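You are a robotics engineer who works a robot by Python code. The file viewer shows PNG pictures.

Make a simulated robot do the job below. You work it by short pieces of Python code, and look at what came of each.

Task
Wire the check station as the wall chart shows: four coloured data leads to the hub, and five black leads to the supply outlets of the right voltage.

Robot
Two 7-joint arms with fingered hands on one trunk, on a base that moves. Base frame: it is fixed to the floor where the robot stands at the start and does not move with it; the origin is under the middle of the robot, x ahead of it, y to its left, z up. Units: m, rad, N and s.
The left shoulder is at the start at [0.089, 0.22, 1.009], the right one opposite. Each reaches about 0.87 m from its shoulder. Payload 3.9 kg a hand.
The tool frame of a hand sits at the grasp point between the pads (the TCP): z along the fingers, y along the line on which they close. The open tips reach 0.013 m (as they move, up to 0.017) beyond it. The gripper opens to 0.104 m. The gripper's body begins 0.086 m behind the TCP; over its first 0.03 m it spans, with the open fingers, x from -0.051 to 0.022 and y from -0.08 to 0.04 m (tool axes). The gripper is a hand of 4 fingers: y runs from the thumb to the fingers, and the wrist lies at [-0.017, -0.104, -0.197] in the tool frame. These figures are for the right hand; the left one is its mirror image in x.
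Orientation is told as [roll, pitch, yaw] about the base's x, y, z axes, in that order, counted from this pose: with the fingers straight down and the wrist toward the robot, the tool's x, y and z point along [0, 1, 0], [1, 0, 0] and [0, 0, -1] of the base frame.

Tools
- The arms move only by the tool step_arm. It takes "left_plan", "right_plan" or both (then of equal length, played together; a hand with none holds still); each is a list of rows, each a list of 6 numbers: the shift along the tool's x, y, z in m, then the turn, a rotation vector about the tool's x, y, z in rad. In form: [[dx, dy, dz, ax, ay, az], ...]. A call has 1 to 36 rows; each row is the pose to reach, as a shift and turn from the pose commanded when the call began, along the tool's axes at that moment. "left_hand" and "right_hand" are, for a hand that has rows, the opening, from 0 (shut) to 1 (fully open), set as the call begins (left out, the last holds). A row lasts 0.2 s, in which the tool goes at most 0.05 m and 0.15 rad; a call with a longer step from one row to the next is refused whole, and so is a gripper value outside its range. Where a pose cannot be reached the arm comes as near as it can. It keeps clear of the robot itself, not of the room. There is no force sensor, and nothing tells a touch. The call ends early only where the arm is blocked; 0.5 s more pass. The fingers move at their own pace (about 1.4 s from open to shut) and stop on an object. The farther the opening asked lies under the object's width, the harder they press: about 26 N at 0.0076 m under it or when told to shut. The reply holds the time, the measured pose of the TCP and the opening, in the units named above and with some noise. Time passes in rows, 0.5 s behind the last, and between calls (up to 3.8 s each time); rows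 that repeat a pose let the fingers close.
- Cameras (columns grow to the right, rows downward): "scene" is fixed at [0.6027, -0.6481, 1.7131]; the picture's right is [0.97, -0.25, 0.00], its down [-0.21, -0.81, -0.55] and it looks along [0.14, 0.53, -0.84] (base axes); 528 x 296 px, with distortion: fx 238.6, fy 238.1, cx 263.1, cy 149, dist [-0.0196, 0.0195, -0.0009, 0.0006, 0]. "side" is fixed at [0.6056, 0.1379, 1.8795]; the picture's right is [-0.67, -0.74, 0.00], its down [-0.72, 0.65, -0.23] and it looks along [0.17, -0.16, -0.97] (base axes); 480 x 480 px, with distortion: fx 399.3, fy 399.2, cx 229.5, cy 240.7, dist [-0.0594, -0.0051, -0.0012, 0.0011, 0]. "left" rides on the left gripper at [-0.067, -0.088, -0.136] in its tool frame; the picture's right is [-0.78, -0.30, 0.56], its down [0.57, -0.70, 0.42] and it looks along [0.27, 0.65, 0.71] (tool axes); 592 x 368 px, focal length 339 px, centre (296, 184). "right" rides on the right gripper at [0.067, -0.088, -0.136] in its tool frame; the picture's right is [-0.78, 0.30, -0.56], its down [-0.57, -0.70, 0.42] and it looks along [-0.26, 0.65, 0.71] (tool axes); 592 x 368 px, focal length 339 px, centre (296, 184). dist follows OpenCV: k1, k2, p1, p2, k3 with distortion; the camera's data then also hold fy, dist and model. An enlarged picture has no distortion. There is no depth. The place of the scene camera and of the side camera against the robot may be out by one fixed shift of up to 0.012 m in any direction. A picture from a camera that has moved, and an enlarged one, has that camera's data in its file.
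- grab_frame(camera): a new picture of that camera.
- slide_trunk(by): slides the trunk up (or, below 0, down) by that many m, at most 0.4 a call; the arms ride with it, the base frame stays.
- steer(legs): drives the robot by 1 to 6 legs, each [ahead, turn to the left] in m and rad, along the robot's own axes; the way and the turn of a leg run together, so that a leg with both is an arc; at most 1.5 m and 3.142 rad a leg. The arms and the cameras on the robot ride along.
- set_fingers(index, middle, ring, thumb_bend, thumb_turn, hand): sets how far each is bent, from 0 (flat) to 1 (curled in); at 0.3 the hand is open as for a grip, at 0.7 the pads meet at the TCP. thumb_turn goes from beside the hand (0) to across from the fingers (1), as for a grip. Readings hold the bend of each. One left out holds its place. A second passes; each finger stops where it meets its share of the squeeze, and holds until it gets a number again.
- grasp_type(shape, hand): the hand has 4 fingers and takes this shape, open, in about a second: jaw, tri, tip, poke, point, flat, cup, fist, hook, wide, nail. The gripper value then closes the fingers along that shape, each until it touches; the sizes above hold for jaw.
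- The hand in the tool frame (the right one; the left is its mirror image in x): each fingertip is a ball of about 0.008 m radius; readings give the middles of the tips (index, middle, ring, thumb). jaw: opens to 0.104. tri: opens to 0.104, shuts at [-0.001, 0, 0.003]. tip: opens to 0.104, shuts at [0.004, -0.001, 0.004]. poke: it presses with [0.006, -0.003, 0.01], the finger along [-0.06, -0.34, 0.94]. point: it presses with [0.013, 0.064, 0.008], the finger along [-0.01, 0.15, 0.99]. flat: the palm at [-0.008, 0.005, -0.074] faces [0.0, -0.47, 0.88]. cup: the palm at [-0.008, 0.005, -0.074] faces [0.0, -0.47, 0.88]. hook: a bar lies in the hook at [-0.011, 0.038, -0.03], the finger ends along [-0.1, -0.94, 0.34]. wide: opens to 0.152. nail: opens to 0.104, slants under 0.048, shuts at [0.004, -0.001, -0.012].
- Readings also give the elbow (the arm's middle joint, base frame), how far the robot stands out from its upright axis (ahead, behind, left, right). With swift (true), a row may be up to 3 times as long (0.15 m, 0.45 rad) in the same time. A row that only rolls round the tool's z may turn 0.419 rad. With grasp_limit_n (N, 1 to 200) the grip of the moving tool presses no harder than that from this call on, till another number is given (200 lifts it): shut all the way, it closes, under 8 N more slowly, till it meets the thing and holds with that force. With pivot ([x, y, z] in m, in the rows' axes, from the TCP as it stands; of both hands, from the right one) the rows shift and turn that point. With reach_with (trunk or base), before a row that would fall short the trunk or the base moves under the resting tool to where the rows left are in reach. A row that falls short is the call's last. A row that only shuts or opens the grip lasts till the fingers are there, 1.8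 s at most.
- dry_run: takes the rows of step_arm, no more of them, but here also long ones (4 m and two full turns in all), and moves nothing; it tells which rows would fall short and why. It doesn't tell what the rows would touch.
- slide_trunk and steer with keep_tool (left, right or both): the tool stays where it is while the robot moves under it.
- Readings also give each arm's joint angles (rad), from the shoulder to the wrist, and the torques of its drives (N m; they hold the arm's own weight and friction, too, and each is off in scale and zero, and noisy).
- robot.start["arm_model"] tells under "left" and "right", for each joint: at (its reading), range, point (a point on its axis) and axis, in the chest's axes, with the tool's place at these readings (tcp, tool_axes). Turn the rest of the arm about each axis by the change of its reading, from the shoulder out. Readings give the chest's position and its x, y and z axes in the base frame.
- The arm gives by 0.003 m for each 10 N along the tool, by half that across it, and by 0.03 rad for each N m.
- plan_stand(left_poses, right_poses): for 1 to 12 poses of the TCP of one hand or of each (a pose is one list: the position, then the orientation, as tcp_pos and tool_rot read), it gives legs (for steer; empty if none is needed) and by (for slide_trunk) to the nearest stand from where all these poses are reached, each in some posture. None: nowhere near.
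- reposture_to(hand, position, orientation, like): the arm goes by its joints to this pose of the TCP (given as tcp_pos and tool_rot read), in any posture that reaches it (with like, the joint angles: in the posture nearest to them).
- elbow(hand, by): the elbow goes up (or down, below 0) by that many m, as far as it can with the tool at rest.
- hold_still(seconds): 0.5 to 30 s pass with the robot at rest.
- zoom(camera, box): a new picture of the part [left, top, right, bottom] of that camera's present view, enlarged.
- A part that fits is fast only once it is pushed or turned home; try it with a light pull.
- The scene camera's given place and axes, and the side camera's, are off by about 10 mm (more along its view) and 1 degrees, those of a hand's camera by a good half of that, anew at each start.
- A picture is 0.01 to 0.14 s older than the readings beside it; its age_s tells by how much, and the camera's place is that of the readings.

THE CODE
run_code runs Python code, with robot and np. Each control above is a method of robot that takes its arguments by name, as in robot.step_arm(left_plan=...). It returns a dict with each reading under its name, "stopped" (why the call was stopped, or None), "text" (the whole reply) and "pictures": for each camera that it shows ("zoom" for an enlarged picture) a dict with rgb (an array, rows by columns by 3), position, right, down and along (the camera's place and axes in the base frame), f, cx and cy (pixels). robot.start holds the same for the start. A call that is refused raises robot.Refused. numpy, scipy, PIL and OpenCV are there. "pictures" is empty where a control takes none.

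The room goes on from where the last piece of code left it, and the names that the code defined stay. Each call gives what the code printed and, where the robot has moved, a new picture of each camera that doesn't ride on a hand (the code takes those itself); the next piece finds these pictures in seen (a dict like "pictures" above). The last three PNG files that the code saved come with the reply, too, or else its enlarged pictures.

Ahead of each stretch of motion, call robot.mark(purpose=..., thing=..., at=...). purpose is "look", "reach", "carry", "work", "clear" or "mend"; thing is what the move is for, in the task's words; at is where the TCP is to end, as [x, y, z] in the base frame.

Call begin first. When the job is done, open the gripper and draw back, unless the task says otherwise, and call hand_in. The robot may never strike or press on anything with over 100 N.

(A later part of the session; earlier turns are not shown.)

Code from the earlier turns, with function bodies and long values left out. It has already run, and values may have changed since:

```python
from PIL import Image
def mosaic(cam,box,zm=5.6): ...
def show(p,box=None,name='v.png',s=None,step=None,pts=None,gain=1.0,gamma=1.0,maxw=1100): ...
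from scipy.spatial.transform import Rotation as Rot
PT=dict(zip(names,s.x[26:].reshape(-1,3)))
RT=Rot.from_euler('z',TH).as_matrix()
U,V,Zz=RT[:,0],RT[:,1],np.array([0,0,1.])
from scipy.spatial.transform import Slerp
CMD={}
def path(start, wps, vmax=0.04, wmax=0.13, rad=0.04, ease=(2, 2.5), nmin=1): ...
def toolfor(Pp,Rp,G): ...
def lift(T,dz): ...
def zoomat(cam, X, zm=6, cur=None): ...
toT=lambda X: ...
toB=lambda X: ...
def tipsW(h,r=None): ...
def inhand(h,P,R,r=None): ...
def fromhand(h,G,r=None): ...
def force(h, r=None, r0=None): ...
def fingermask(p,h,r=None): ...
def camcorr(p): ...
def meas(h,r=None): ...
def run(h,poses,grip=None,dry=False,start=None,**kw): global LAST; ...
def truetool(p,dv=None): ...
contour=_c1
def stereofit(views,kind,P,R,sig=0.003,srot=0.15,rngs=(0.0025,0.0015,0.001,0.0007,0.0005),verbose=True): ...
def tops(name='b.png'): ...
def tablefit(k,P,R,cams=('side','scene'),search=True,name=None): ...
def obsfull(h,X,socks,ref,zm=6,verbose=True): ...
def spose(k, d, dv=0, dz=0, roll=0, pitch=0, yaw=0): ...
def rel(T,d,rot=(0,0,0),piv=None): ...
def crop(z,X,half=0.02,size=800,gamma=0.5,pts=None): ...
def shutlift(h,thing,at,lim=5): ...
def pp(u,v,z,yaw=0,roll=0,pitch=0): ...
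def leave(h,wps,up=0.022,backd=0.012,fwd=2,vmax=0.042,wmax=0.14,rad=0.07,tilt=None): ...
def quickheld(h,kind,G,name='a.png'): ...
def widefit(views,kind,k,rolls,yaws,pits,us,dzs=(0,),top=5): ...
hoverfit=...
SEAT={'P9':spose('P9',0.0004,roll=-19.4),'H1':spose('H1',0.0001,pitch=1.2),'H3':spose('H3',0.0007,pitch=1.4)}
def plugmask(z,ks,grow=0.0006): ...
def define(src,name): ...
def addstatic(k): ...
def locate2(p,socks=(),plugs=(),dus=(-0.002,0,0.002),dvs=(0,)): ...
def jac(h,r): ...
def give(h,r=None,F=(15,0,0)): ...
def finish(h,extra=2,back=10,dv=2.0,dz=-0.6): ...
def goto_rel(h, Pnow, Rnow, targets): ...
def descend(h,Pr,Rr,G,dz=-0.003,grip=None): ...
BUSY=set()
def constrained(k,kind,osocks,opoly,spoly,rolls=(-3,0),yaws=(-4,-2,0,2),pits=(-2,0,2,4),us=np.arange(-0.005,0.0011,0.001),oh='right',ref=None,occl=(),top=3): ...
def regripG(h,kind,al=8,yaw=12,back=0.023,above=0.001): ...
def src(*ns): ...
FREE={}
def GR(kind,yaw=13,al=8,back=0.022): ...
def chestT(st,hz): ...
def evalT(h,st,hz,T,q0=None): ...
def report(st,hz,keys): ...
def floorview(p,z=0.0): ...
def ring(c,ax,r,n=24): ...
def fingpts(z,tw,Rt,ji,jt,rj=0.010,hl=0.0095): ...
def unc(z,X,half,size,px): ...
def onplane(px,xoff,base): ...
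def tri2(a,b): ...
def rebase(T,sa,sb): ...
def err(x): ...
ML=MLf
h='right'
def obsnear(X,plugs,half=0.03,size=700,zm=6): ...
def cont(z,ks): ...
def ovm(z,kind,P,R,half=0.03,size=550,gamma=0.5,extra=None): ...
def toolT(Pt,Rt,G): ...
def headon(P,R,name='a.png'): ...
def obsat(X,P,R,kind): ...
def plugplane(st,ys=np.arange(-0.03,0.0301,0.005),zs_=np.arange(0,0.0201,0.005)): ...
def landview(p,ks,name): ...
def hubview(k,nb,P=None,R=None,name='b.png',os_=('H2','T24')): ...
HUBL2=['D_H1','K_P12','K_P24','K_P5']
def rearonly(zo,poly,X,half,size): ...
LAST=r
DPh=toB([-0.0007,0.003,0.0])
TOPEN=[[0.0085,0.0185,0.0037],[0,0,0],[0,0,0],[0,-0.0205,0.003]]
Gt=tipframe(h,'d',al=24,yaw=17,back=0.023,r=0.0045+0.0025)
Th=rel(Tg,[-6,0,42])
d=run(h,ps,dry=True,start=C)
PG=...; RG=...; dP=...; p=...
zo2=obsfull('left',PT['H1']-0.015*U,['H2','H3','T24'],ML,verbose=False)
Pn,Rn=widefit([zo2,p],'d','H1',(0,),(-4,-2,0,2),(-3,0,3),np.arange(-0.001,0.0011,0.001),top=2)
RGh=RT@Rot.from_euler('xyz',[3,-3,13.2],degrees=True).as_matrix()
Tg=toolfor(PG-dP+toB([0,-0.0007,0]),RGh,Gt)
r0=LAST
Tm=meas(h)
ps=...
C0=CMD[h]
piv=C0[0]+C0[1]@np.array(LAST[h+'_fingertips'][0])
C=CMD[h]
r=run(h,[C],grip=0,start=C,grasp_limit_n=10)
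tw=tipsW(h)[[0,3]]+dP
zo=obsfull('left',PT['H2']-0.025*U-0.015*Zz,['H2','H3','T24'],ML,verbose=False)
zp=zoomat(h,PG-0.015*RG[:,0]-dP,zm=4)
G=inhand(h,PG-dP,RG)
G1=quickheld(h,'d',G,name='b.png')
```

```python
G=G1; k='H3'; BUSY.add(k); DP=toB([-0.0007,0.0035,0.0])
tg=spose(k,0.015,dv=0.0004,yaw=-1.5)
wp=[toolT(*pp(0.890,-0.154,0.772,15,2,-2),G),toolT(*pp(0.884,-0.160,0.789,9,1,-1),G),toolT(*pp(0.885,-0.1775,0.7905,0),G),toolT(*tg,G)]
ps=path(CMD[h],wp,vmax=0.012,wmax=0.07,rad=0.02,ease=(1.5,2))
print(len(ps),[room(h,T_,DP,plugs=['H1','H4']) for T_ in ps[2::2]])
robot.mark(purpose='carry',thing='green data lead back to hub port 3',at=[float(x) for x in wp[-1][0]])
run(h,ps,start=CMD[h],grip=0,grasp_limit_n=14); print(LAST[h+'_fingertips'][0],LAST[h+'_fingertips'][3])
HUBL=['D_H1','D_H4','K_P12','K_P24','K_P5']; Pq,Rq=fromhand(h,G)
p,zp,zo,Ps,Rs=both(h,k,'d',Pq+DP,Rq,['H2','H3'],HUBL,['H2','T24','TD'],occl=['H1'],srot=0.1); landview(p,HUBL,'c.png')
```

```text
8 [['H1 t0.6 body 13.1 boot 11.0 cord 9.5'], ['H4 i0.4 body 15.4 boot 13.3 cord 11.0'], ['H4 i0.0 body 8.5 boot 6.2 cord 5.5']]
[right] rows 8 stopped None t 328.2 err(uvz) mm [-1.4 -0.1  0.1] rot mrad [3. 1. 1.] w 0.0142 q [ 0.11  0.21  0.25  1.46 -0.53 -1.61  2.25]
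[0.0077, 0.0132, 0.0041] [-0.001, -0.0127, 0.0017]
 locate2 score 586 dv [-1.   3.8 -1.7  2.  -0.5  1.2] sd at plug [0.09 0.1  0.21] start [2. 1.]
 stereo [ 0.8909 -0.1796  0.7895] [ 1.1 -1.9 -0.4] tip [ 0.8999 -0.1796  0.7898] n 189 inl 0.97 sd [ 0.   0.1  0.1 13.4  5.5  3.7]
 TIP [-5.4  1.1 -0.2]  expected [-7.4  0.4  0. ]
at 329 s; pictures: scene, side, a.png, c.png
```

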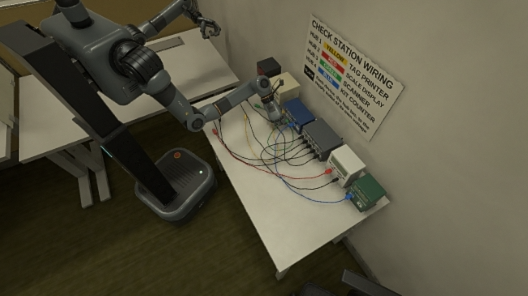

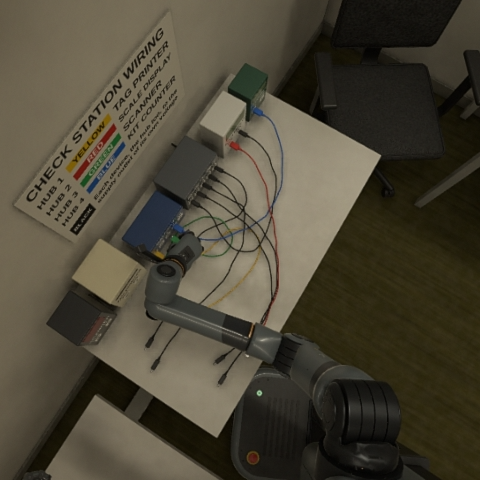

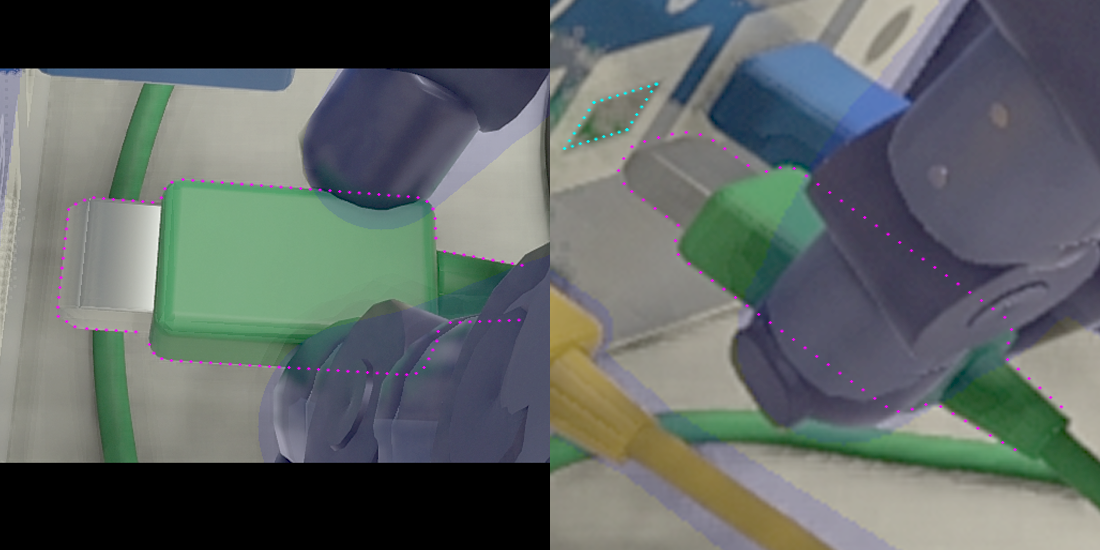

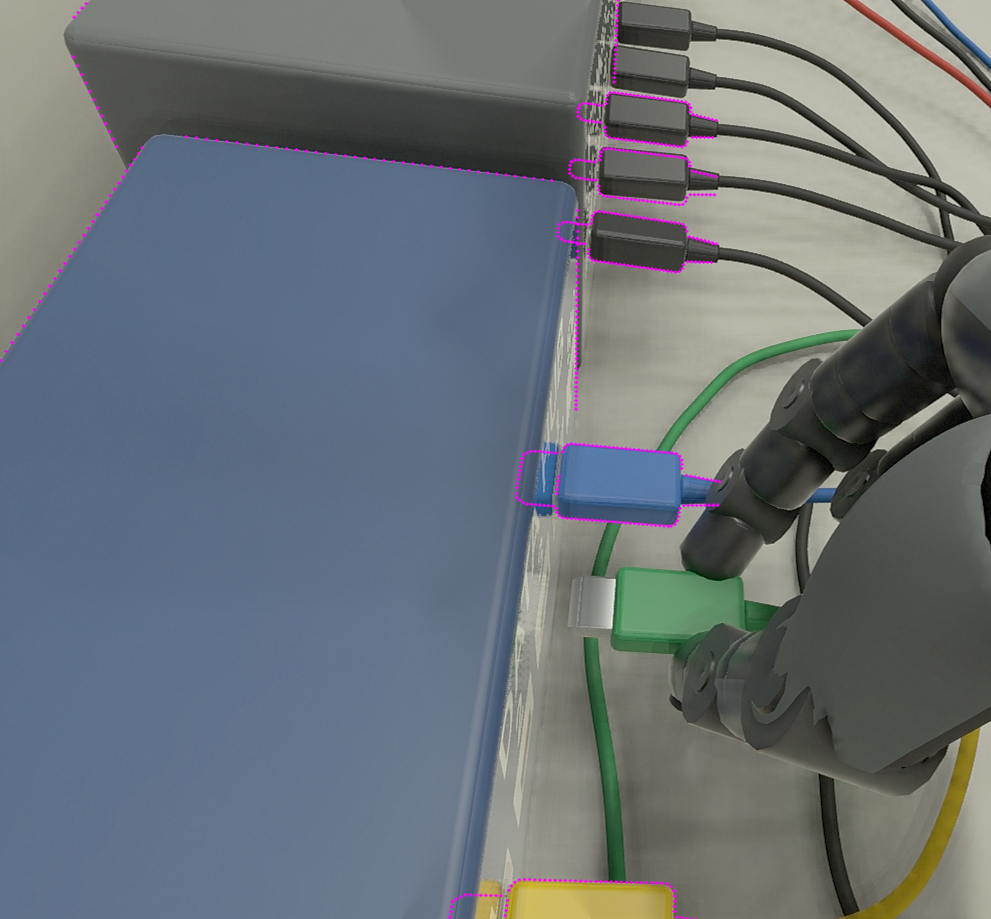

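```python
r0=LAST; T0=meas(h); C0=CMD[h]; piv=Ps+0.009*Rs[:,0]+(C0[0]-truetool(p)[0])
robot.mark(purpose='work',thing='green data lead into hub port 3',at=[float(x) for x in rel(C0,[14,0,0])[0]])
r=run(h,[rel(C0,[a,-0.6*f,0.1*f],(-0.5*f,1.2*f,-1.0*g),piv) for a,f,g in((1.5,0.7,0),(4,1,0),(7,1,0.3),(9.6,1,1))],start=C0); print(' F',force(h,r,r0))
define('''def slotfit(h,k,kind,socks,plugs,osocks,occl=(),nb=(),rolls=(0,),yaws=(-6,-3,0,3,6),pits=(-4,0,4),us=np.arange(-0.008,0.0011,0.001),top=3,name='a.png',extra=()):
    p=mosaic(h,[0,0,397,368],zm=2.5); fingermask(p,h); locate2(p,socks,plugs,dus=np.arange(-0.003,0.0031,0.001),dvs=np.arange(-0.003,0.0031,0.001)); dP=truetool(p)[0]-meas(h)[0]
    t,Rc=camcorr(p); P,R=spose(k,0.004); zp=zoomat(h,Rc.T@(P-0.014*U-t),zm=4.5); zp['dv']=p['dv']; fingermask(zp,h); boxmask(zp); plugmask(zp,occl)
    zo=obsfull('left',PT[k]-0.015*U,osocks,ML,verbose=False); handmask(zo,h,dP,0.001); plugmask(zo,occl); vs=[zp,zo]
    for c in extra: z=zoomat(c,P); handmask(z,h,dP); vs.append(z)
    Pn,Rn=widefit(vs,kind,k,rolls,yaws,pits,us,top=top)
    ims=[crop(z,PT[k]-0.02*U,0.036,600 if len(vs)<3 else 450,gamma=0.5,pts=np.vstack([contour(z,kind,Pn,Rn)[0][::2,4:6]]+([cont(z,nb)] if nb else []))) for z in vs]
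    Image.fromarray(np.hstack(ims)).save(name)
    print(' dP',np.round(toT(dP)*1e3,1),'tips in plug',np.round((tipsW(h)[[0,3]]+dP-Pn)@Rn*1e3,1).tolist(),room(h,dP=dP,plugs=[n[2:] for n in nb])); return Pn,Rn
''','slotfit')
HUBL3=['D_H1','K_P12','K_P24','K_P5','D_H4']
Pn,Rn=slotfit(h,k,'d',[],HUBL3,['H2','T24','TD'],occl=['H1'],nb=['D_H4'],us=np.arange(-0.009,-0.003,0.001))
```

```text
[right] rows 4 stopped None t 329.7 err(uvz) mm [-1.4  1.1 -0.5] rot mrad [5. 1. 3.] w 0.0142 q [ 0.16  0.22  0.25  1.4  -0.53 -1.63  2.25]
 F [5.3 0.9 0.4]
 locate2 score 494 dv [ 0.7  3.6 -1.9  1.  -0.5 -1.5] sd at plug [0.12 0.11 0.2 ] start [0. 1.]
  cand [-6.8  1.1 -0.1] [ 1.6 -0.8 -3.3] 159 0.92 score 3.75
  cand [-6.8  1.1 -0.1] [ 1.5 -0.8 -3.3] 154 0.92 score 3.76
  cand [-8.8  1.3 -0.1] [ 1.3 -0.2 -3.4] 127 0.85 score 2.77
 dP [-0.6  3.9 -0.4] tips in plug [[-22.0, -12.6, 2.1], [-21.3, 14.2, 1.5]] ['H t0.0 16.7', 'H4 i0.3 body 2.4 boot 5.1 cord 6.5']
at 330 s; pictures: scene, side, a.png
```

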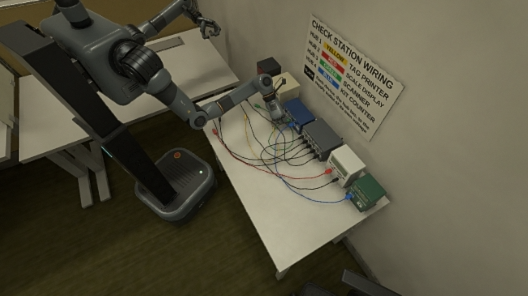

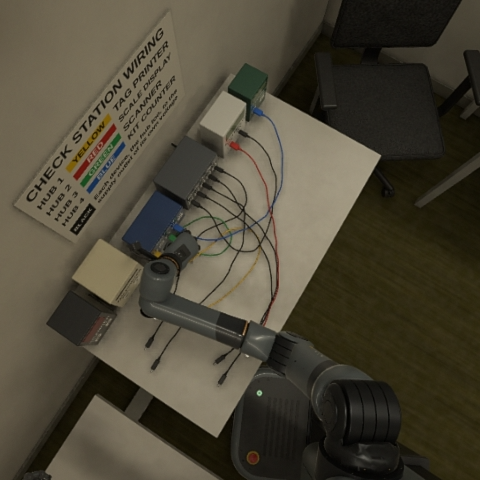

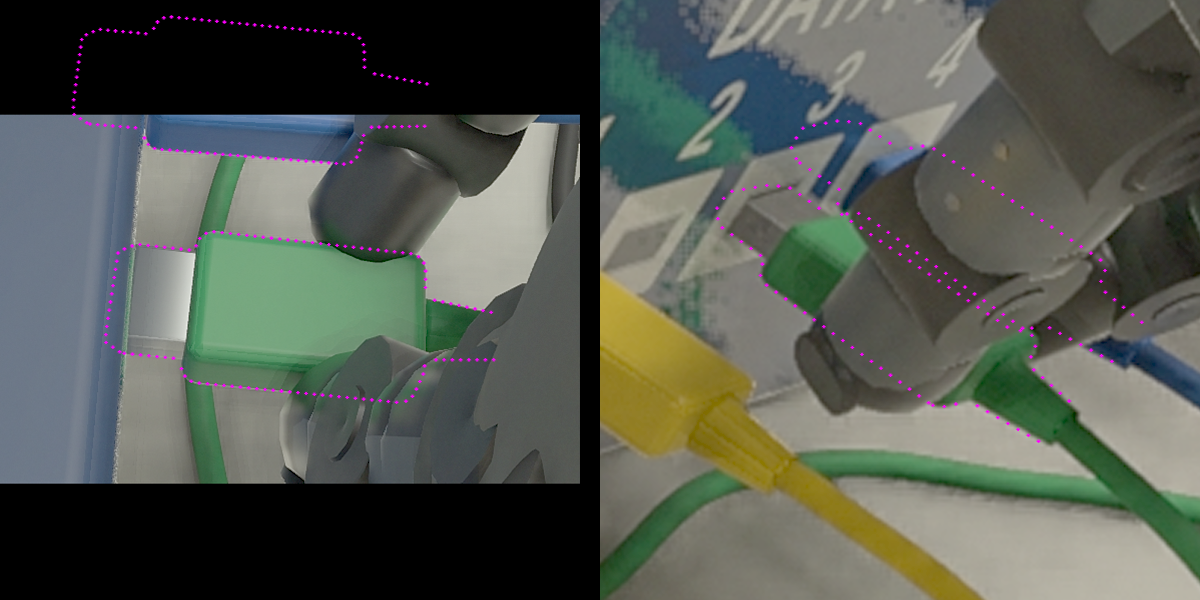

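```python
r=press2(h,du=16,dv0=-0.3,dv=2.3,dz0=0,dz=0,yaw=-7,fs=(0.06,0.25,0.46,0.66,0.85,1))
Pn,Rn=slotfit(h,k,'d',[],HUBL3[:-1],['H2','T24','TD'],occl=['H1'],nb=['D_H4'])
```

```text
[right] rows 6 stopped None t 331.0 err(uvz) mm [-6.8 -1.3  0.2] rot mrad [ 4.  3. -1.] w 0.0119 q [ 0.26  0.23  0.28  1.27 -0.55 -1.68  2.34]
 F [16.1  6.   2. ] tips [[ 0.8856 -0.1957  0.7929]
 [ 0.8856 -0.1692  0.7916]] [0.0083, 0.0136, 0.0039] [-0.0039, -0.0098, 0.0011]
 locate2 score 348 dv [ 0.9  3.1 -1.9  1.4  0.9 -3.8] sd at plug [0.06 0.11 0.19] start [0. 0.]
  cand [-0.   0.6  0.3] [-0.3  0.2 -0.2] 90 0.96 score 2.62
  cand [0.  0.6 0.4] [-1.2  0.  -0.1] 93 1.0 score 2.64
  cand [-0.   0.5  0.2] [ 0.1  0.5 -0.3] 80 0.97 score 2.60
 dP [-0.6  3.6  0. ] tips in plug [[-20.3, -12.0, 2.2], [-20.4, 14.5, 1.6]] ['H t0.0 9.7', 'H4 i0.4 body 0.2 boot 5.9 cord 9.8']
at 331 s; pictures: scene, side, a.png
```

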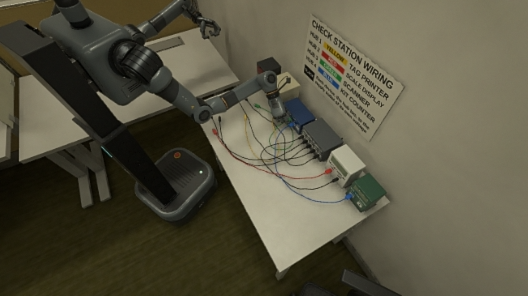

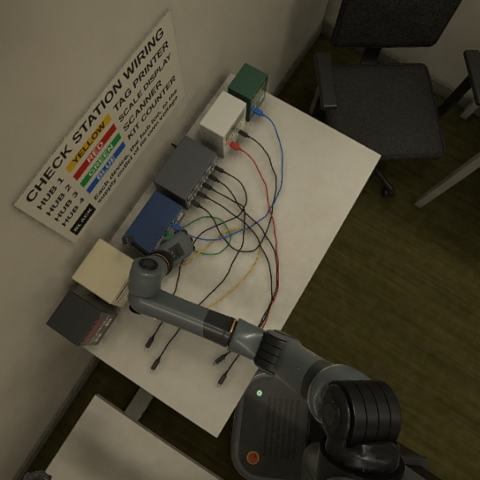

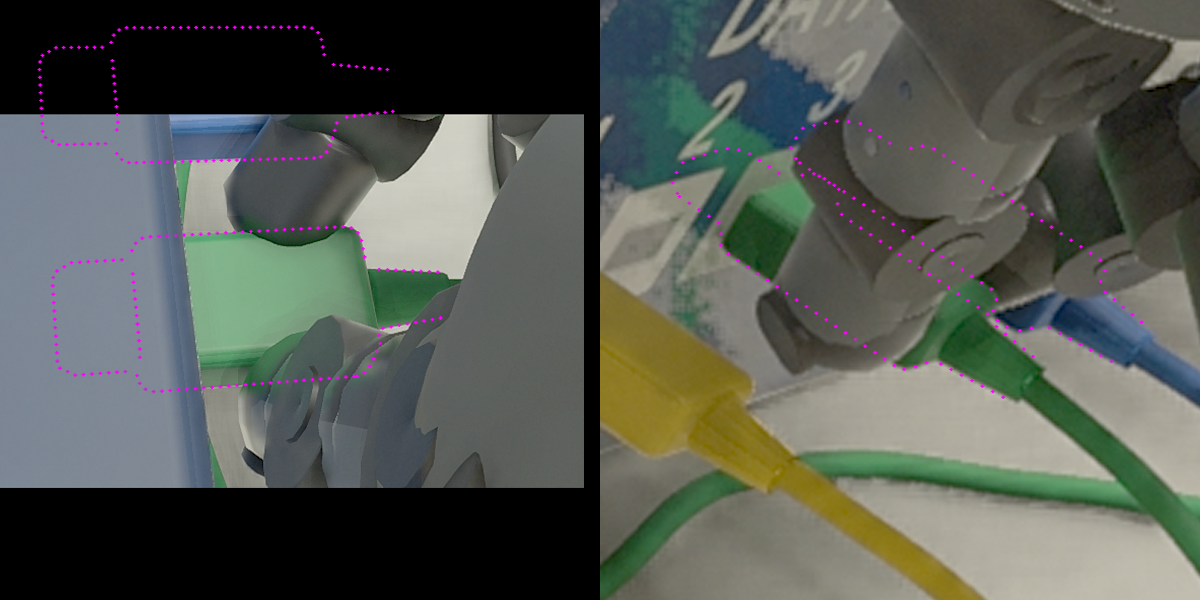

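```python
r=pull2(h,back=11.5,dv=-2.0,dz=0,yaw=3)
Pn,Rn=slotfit(h,k,'d',[],HUBL3[:-1],['H2','T24','TD'],occl=['H1'],nb=['D_H4'],us=np.arange(-0.003,0.0011,0.001),top=2)
SEAT['H3']=(Pn,Rn); addstatic('H3'); BUSY.discard('H3')
tops('b.png'); zo=zoomat('left',toB([0.72,-0.04,0.755]),zm=3); show(zo,name='c.png',gamma=0.6)
```

```text
[right] rows 3 stopped None t 332.1 err(uvz) mm [0.2 2.1 1.8] rot mrad [0. 1. 7.] w 0.0113 q [ 0.21  0.22  0.27  1.34 -0.55 -1.66  2.3 ]
 F [-2.1  1.5  1.6] [[ 0.8819 -0.1943  0.7945]
 [ 0.8848 -0.1674  0.794 ]]
 locate2 score 396 dv [ 0.   4.  -1.1 -0.   0.4 -3.6] sd at plug [0.06 0.15 0.22] start [1. 3.]
  cand [-0.7  0.8  0.1] [ 0.9  0.5 -4.7] 108 0.94 score 2.95
  cand [-0.7  0.9  0.2] [ 0.4  0.6 -4.7] 104 0.93 score 2.84
 dP [-0.1  3.9 -1.5] tips in plug [[-21.8, -12.2, 2.9], [-21.1, 14.9, 2.0]] ['H t0.0 10.0', 'H4 i0.4 body 1.7 boot 7.0 cord 9.7']
at 332 s; pictures: scene, side, a.png, b.png, c.png
```

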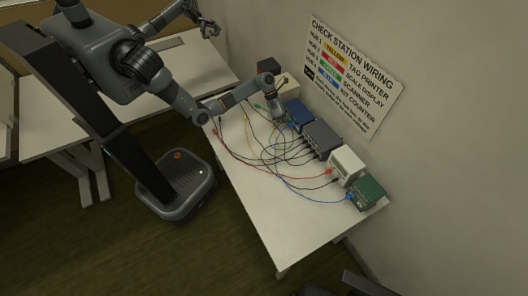

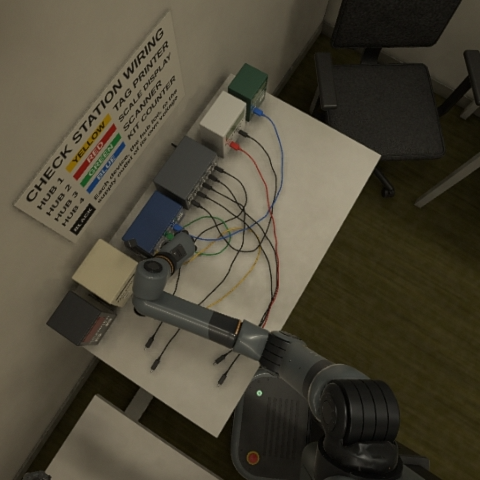

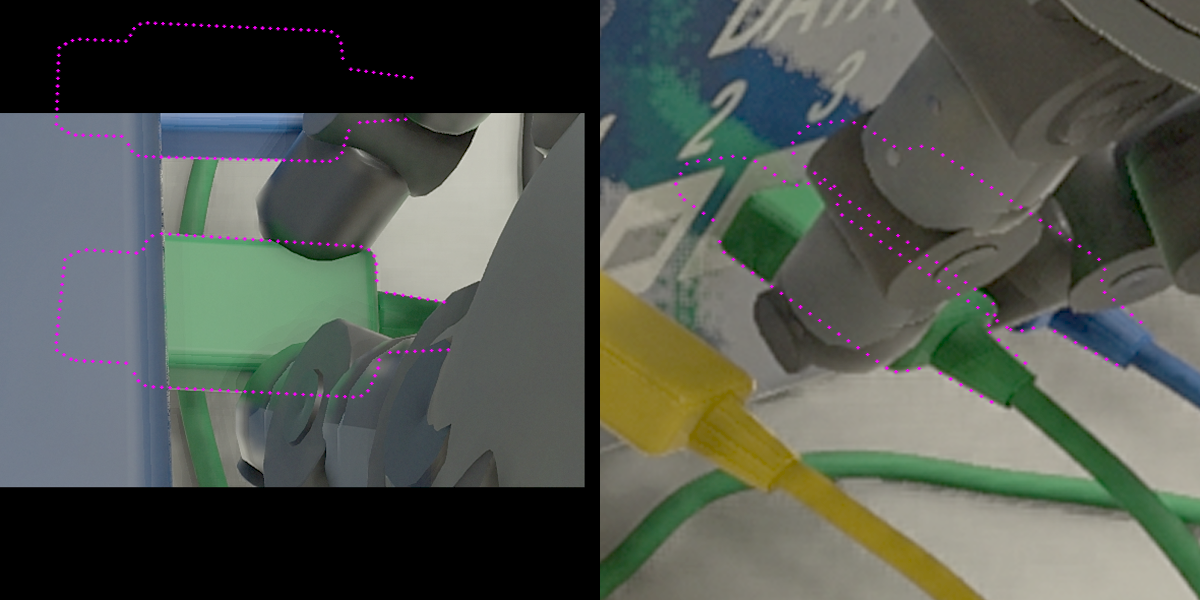

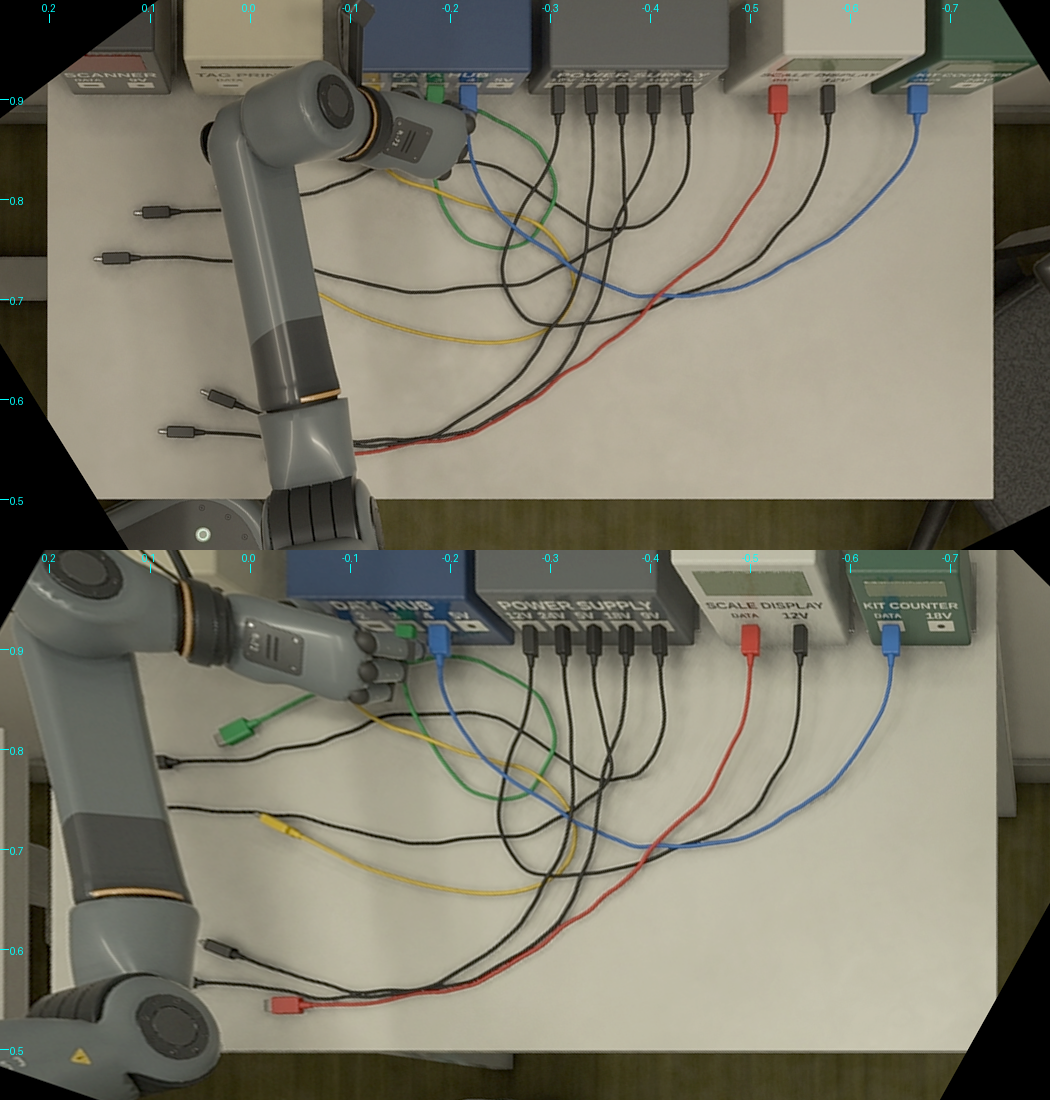

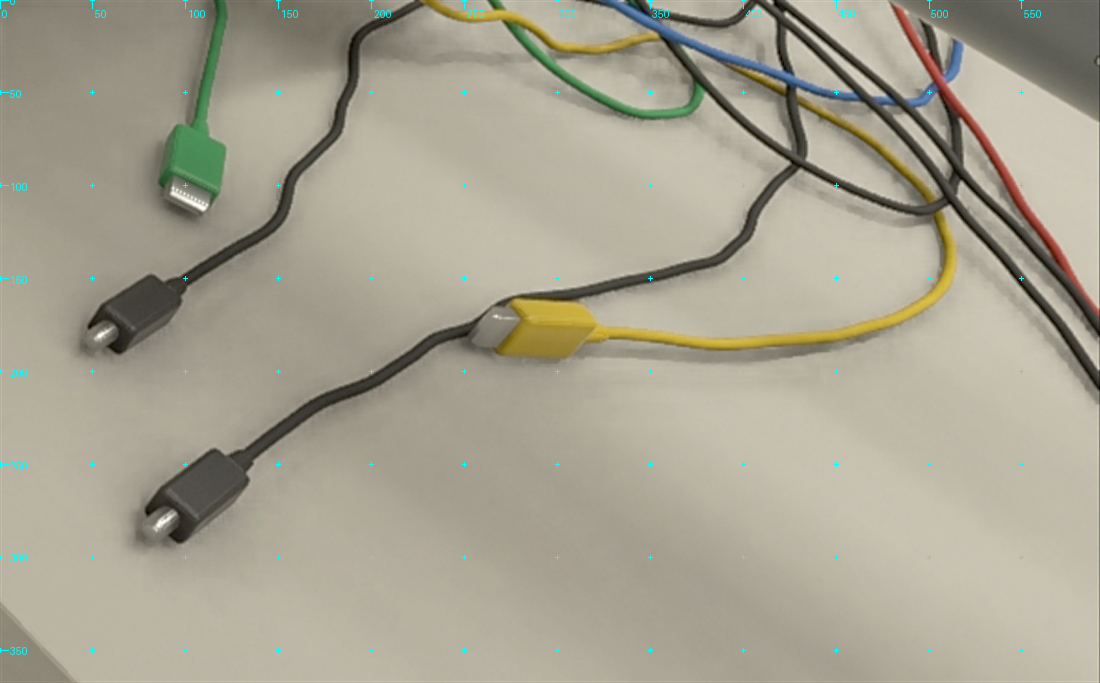

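```python
kk='K2L'; PK,RK=tablefit(kk,*FREE[kk],cams=('side',),search=False)
G=tipframe(h,'k',al=20,yaw=18,back=0.023,r=0.0093); Tg=toolfor(PK,RK,G); Th=lift(Tg,0.020)
C=CMD[h]; via=rel(C,[-90,130,65],(0,0,45))
ps=leave(h,[via,lift(Th,0.03),Th],up=0.028,backd=0.006,fwd=2.0)
d=run(h,ps,dry=True,start=C); print(len(ps),d['text'][:100])
if d['text'].startswith('every row'):
    robot.mark(purpose='reach',thing='black lead of the hub (free end)',at=[float(x) for x in Tg[0]])
    run(h,ps,grip=0.19,start=C)
    define('''def seatcheck(ks,osocks,name='b.png',cams=('side','scene'),obs=True):
    ims=[]
    for k in ks:
        X=PT[k]-0.012*U; vs=[zoomat(c,X) for c in cams]
        if obs:
            zo=obsfull('left',X,osocks,ML,verbose=False); zo.pop('mask',None); plugmask(zo,[j for j in SEAT if 0.01<toT(PT[j]-PT[k])[1]<0.07]); vs=[zo]+vs
        ro=eul(SEAT[k][1])[0] if k in SEAT else 0
        print(k,end=':'); Pn,Rn=widefit(vs,skind(k),k,(ro-4,ro,ro+4),(-3,0,3),(-3,0,3),np.arange(-0.003,0.0011,0.001),top=1); SEAT[k]=(Pn,Rn); addstatic(k); BUSY.discard(k)
        ims.append(np.hstack([overlay(z,skind(k),Pn,Rn,half=0.03,size=330,gamma=0.55) for z in vs]))
    Image.fromarray(np.vstack(ims)).save(name)
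''','seatcheck')
    seatcheck(['H3','H4','H1'],['H2','H5','T24'])
    Pr,Rr=hoverfit(h,kk,PK,RK)
```

```text
K2L on table [0.7414 0.1479 0.7556] [-0.2 -0.  91.3] 101 / 115 inl 1.00
19 every row is in reach
right fingertips at the last pose, as now bent (base frame): [[0.695, 0.323, 0
[right] rows 19 stopped None t 336.3 err(uvz) mm [1.4 0.2 2.8] rot mrad [-1. -4. -1.] w 0.0204 q [-0.25  0.39 -0.39  2.04 -0.15 -1.18  1.35]
H3:  cand [-0.5  0.3  0.1] [-0.3 -0.6 -1.7] 213 0.98 score 9.57
H4:  cand [ 0.1  0.1 -0.2] [ 1.5 -0.8  1. ] 190 0.98 score 9.28
H1:  cand [-0.2  0.2  0. ] [-3.2  0.4 -1.7] 183 0.98 score 10.65
 as read [0.7435 0.1474 0.7556] [-0.1  0.  91.5] diff [ 2.2 -0.5  0. ] 152 / 213 inl 0.98
at 336 s; pictures: scene, side, b.png, a.png
```

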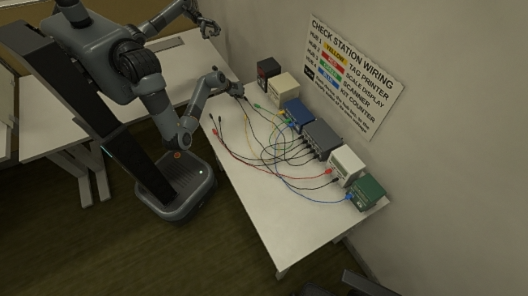

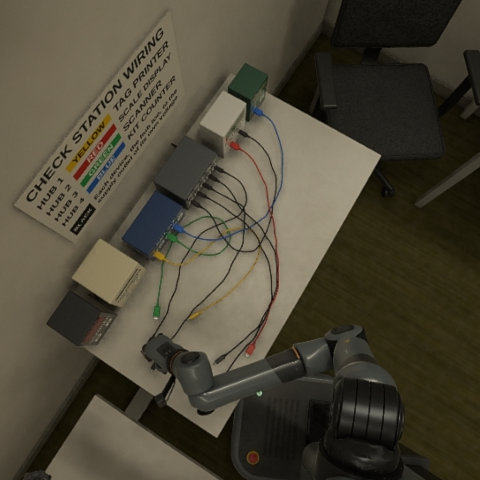

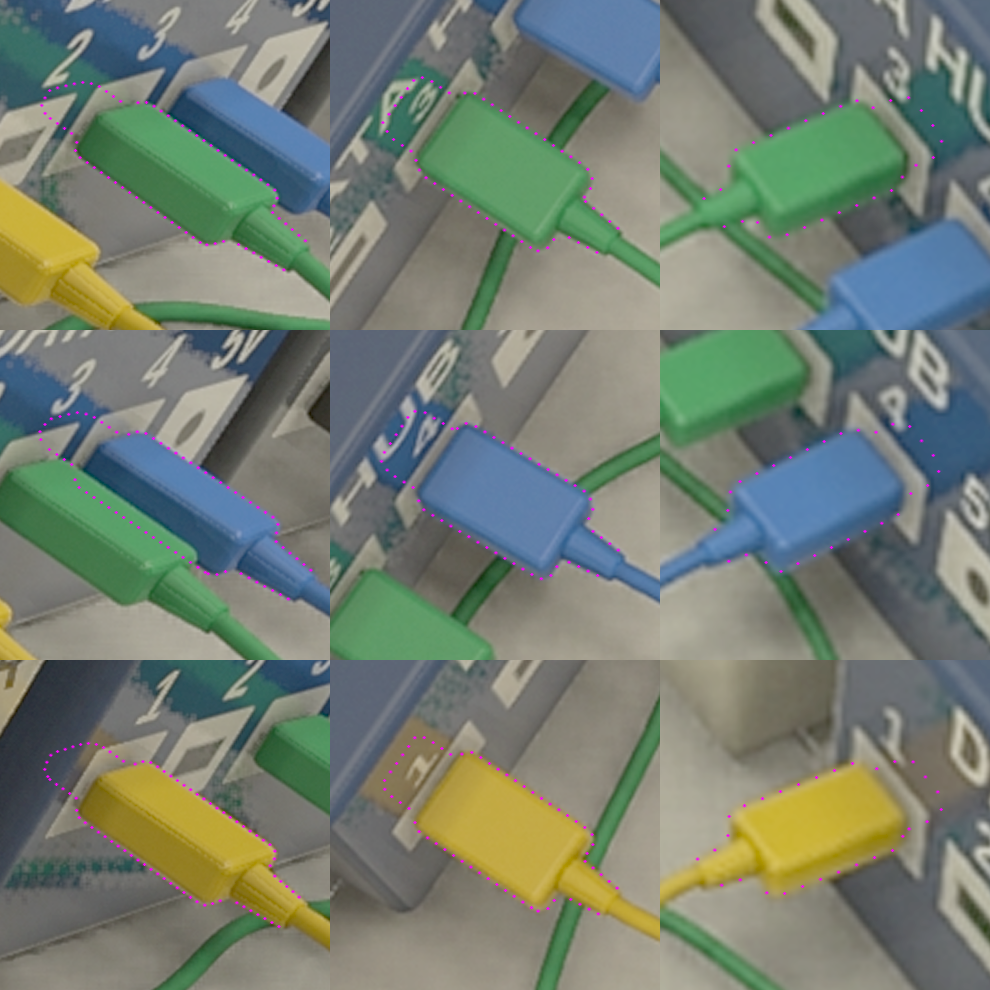

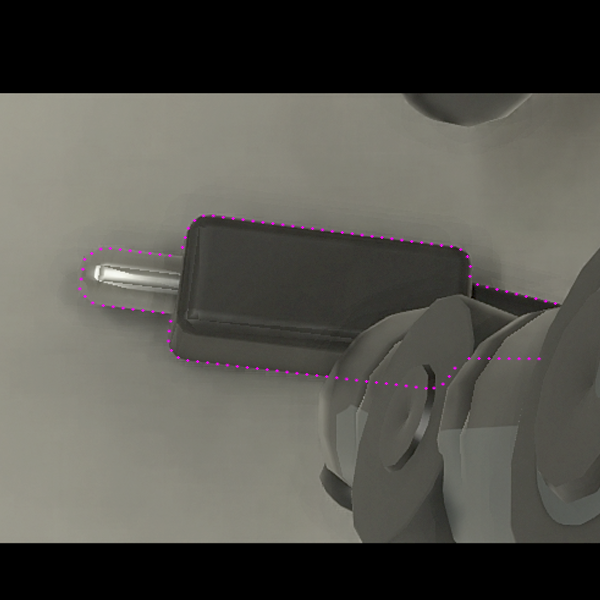

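```python
define('''def godown(h,Pr,Rr,G,zt=0.7588,grip=None):
    Tg=toolfor(Pr,Rr,G); t=np.array(LAST[h+'_fingertips'])[[0,3]]; z=(Tg[0]+t@Tg[1].T)[:,2]; Te=lift(Tg,zt-z.mean()); Tm=meas(h); r0=LAST
    ps=[(Tm[0]+(Te[0]-Tm[0])*np.array([a,a,b]),Slerp([0,1],Rot.from_matrix([Tm[1],Te[1]]))(a).as_matrix()) for a,b in((0.5,0.15),(0.9,0.5),(1,0.85),(1,1))]
    r=run(h,ps,grip=grip); tw=tipsW(h)[[0,3]]; print(' F',force(h,r,r0),'tips z',np.round(tw[:,2],4),'in plug',np.round((tw-Pr)@Rr*1e3,1).tolist()); return tw
''','godown')
tw=godown(h,Pr,Rr,G)
zo=zoomat('left',PK-0.02*RK[:,0]+0.008*Zz); zo['dv']=ML['dv'].copy(); Image.fromarray(crop(zo,PK-0.02*RK[:,0]+0.008*Zz,0.035,600)).save('b.png')
if tw[:,2].mean()<0.7612 and tw[:,2].max()<0.7625:
    k='H5'; shutlift(h,'black lead of the hub to the hub 5V socket',toolfor(*spose(k,0.013),G)[0],lim=10); print(LAST[h+'_fingertips'][0],LAST[h+'_fingertips'][3])
    G1=quickheld(h,'k',G,name=None); G=headfit(h,'k',G1)
    for ro in(0,8,12,16): print(ro,[room(h,toolfor(*spose(k,d_,roll=ro),G),plugs=['H4','P12']) for d_ in(0.005,-0.002)])
```

```text
[right] rows 4 stopped None t 337.3 err(uvz) mm [1.4 0.1 1.5] rot mrad [ 2. -7.  5.] w 0.0205 q [-0.25  0.38 -0.4   1.97 -0.17 -1.11  1.36]
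 F [-5.1 -0.3 -2.9] tips z [0.7592 0.761 ] in plug [[-23.7, -18.1, 3.6], [-22.0, 17.5, 5.4]]
[right] rows 1 stopped None t 338.4 err(uvz) mm [ 1.3  1.2 -0.3] rot mrad [ 2. -9.  6.] w 0.0098 q [-0.25  0.38 -0.4   1.97 -0.17 -1.1   1.36]
[right] rows 5 stopped None t 339.9 err(uvz) mm [-1.2  0.6 -2.1] rot mrad [-1. -3.  4.] w 0.0105 q [-0.25  0.39 -0.39  2.06 -0.14 -1.2   1.33]
[0.0083, 0.01, 0.0042] [-0.0002, -0.0134, 0.0021]
 plug true [0.7413 0.1468 0.7871] [ 0.9 -0.8 93.8] n 138 / 218 inl 0.99 sd [ 0.2  0.1  0.6 18.4 18.   8.3] | shift in hand [-1.2  0.9  0.1] [ 1.1 -0.9  2.1] | read->true [0. 0. 0.]
[ 0.0219 -0.0068  0.0143]
 stereo [0.7413 0.1468 0.7871] [ 0.8 -0.3 93.5] tip [0.7408 0.1558 0.7872] n 243 inl 0.98 sd [ 0.   0.   0.1 11.4  4.8  2.5]
 G [ 0.022  -0.0068  0.0143] tips in plug frame [[-20.9, -11.0, 3.5], [-21.6, 13.9, 4.8]]
0 [['H t0.0 16.2', 'H4 t0.1 body -1.8 boot 4.0 cord 9.1'], ['H t0.0 9.2', 'P i0.9 22.8', 'H4 t0.1 body -1.7 boot 6.2 cord 13.8']]
8 [['H t0.0 16.2', 'H4 t0.0 body -0.1 boot 5.8 cord 10.9'], ['H t0.0 9.2', 'P i1.0 21.8', 'H4 t0.0 body 0.0 boot 8.1 cord 15.6']]
12 [['H t0.0 16.2', 'H4 t0.0 body 0.8 boot 6.6 cord 11.7'], ['H t0.0 9.2', 'P i1.0 21.4', 'H4 t0.0 body 0.9 boot 8.9 cord 16.3']]
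16 [['H t0.0 16.2', 'H4 t0.0 body 1.7 boot 7.5 cord 12.5'], ['H t0.0 9.2', 'P i1.0 21.1', 'H4 t0.0 body 1.8 boot 9.7 cord 17.0']]
at 340 s; pictures: scene, side, b.png, a.png
```

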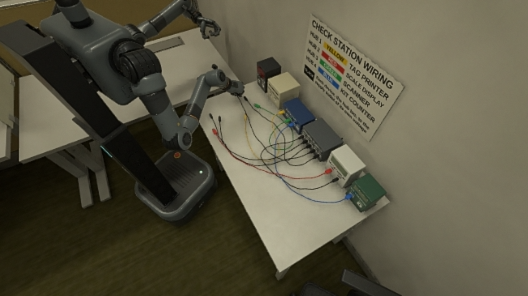

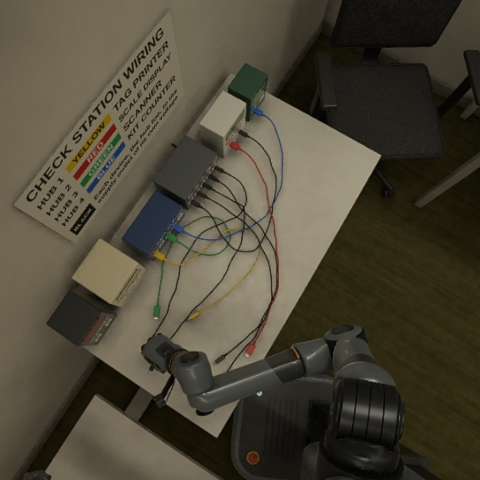

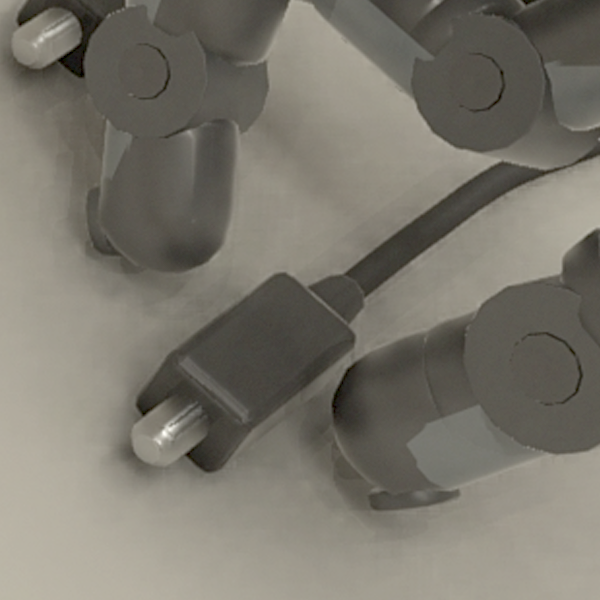

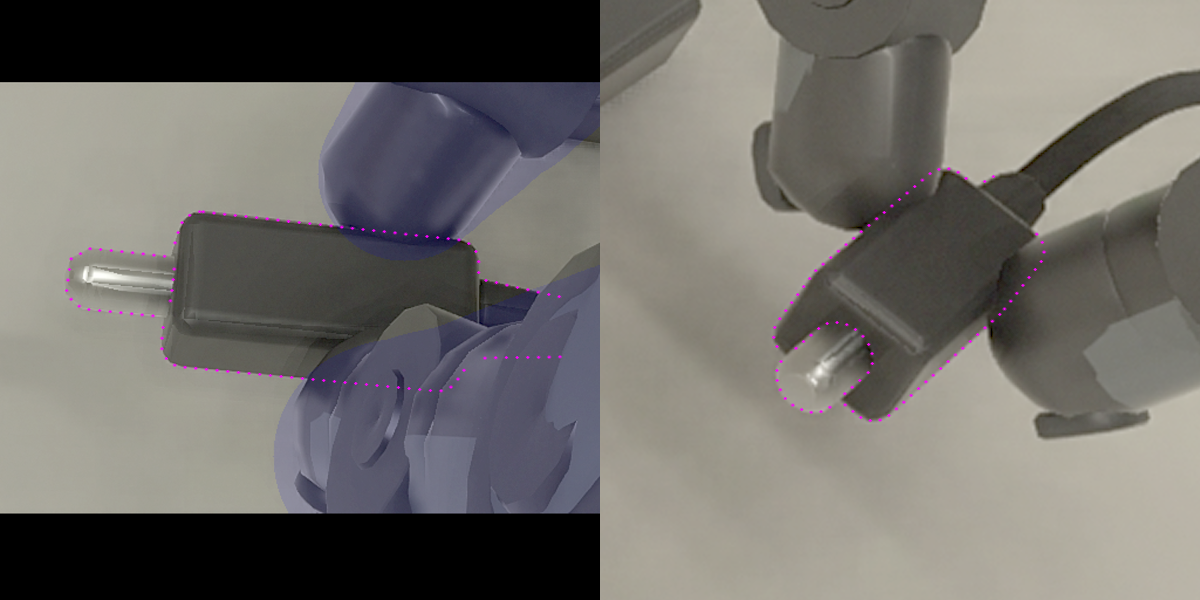

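```python
BUSY.add(k); DP=toB([-0.0007,0.0033,-0.0003]); RO=18
tg=spose(k,0.016,roll=RO,yaw=-1.5)
wp=[toolT(*pp(0.745,0.11,0.835,72),G),toolT(*pp(0.757,-0.05,0.85,32,4),G),toolT(*pp(0.80,-0.20,0.838,5,13),G),toolT(*spose(k,0.045,dz=0.010,dv=-0.001,roll=RO,yaw=-1.5),G),toolT(*tg,G)]
ps=path(CMD[h],wp,vmax=0.038,wmax=0.12,rad=0.07,ease=(1.5,3.5))
d=run(h,ps,dry=True,start=CMD[h]); print(len(ps),d['text'][:100],[room(h,T_,DP,plugs=['H4','P12']) for T_ in ps[-4:]])
if d['text'].startswith('every row'):
    run(h,ps,start=CMD[h],grip=0,grasp_limit_n=16); print(LAST[h+'_fingertips'][0],LAST[h+'_fingertips'][3])
    HUBL=['D_H1','D_H3','D_H4','K_P12','K_P24','K_P5']; Pq,Rq=fromhand(h,G)
    p,zp,zo,Ps,Rs=both(h,k,'k',Pq+DP,Rq,[],HUBL,['H2','T24','H5'],occl=['H4','H3'],srot=0.1); landview(p,HUBL,'c.png'); tops('b.png')
```

```text
19 every row is in reach
right fingertips at the last pose, as now bent (base frame): [[0.905, -0.015,  [[], [], ['H4 t0.0 body 9.0 boot 8.5 cord 9.3'], ['H4 t0.0 body 4.9 boot 7.0 cord 8.5']]
[right] rows 19 stopped None t 344.1 err(uvz) mm [-2.2 -0.7 -3.9] rot mrad [4. 2. 5.] w 0.0086 q [ 0.1   0.39  0.46  1.47 -0.   -1.65  2.02]
[0.0083, 0.01, 0.0042] [-0.0002, -0.0134, 0.0021]
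 locate2 score 501 dv [-0.7  4.  -0.2  2.2  0.8 -0.4] sd at plug [0.1  0.06 0.15] start [1. 1.]
 stereo [ 0.8886 -0.2435  0.786 ] [18.5 -0.4 -3.5] tip [ 0.8976 -0.2441  0.786 ] n 173 inl 0.91 sd [ 0.   0.   0.1 16.1  4.8  3.3]
 TIP [-7.7 -1.3 -3.9]  expected [-9.2 -0.5 -4. ]
at 344 s; pictures: scene, side, a.png, c.png, b.png
```

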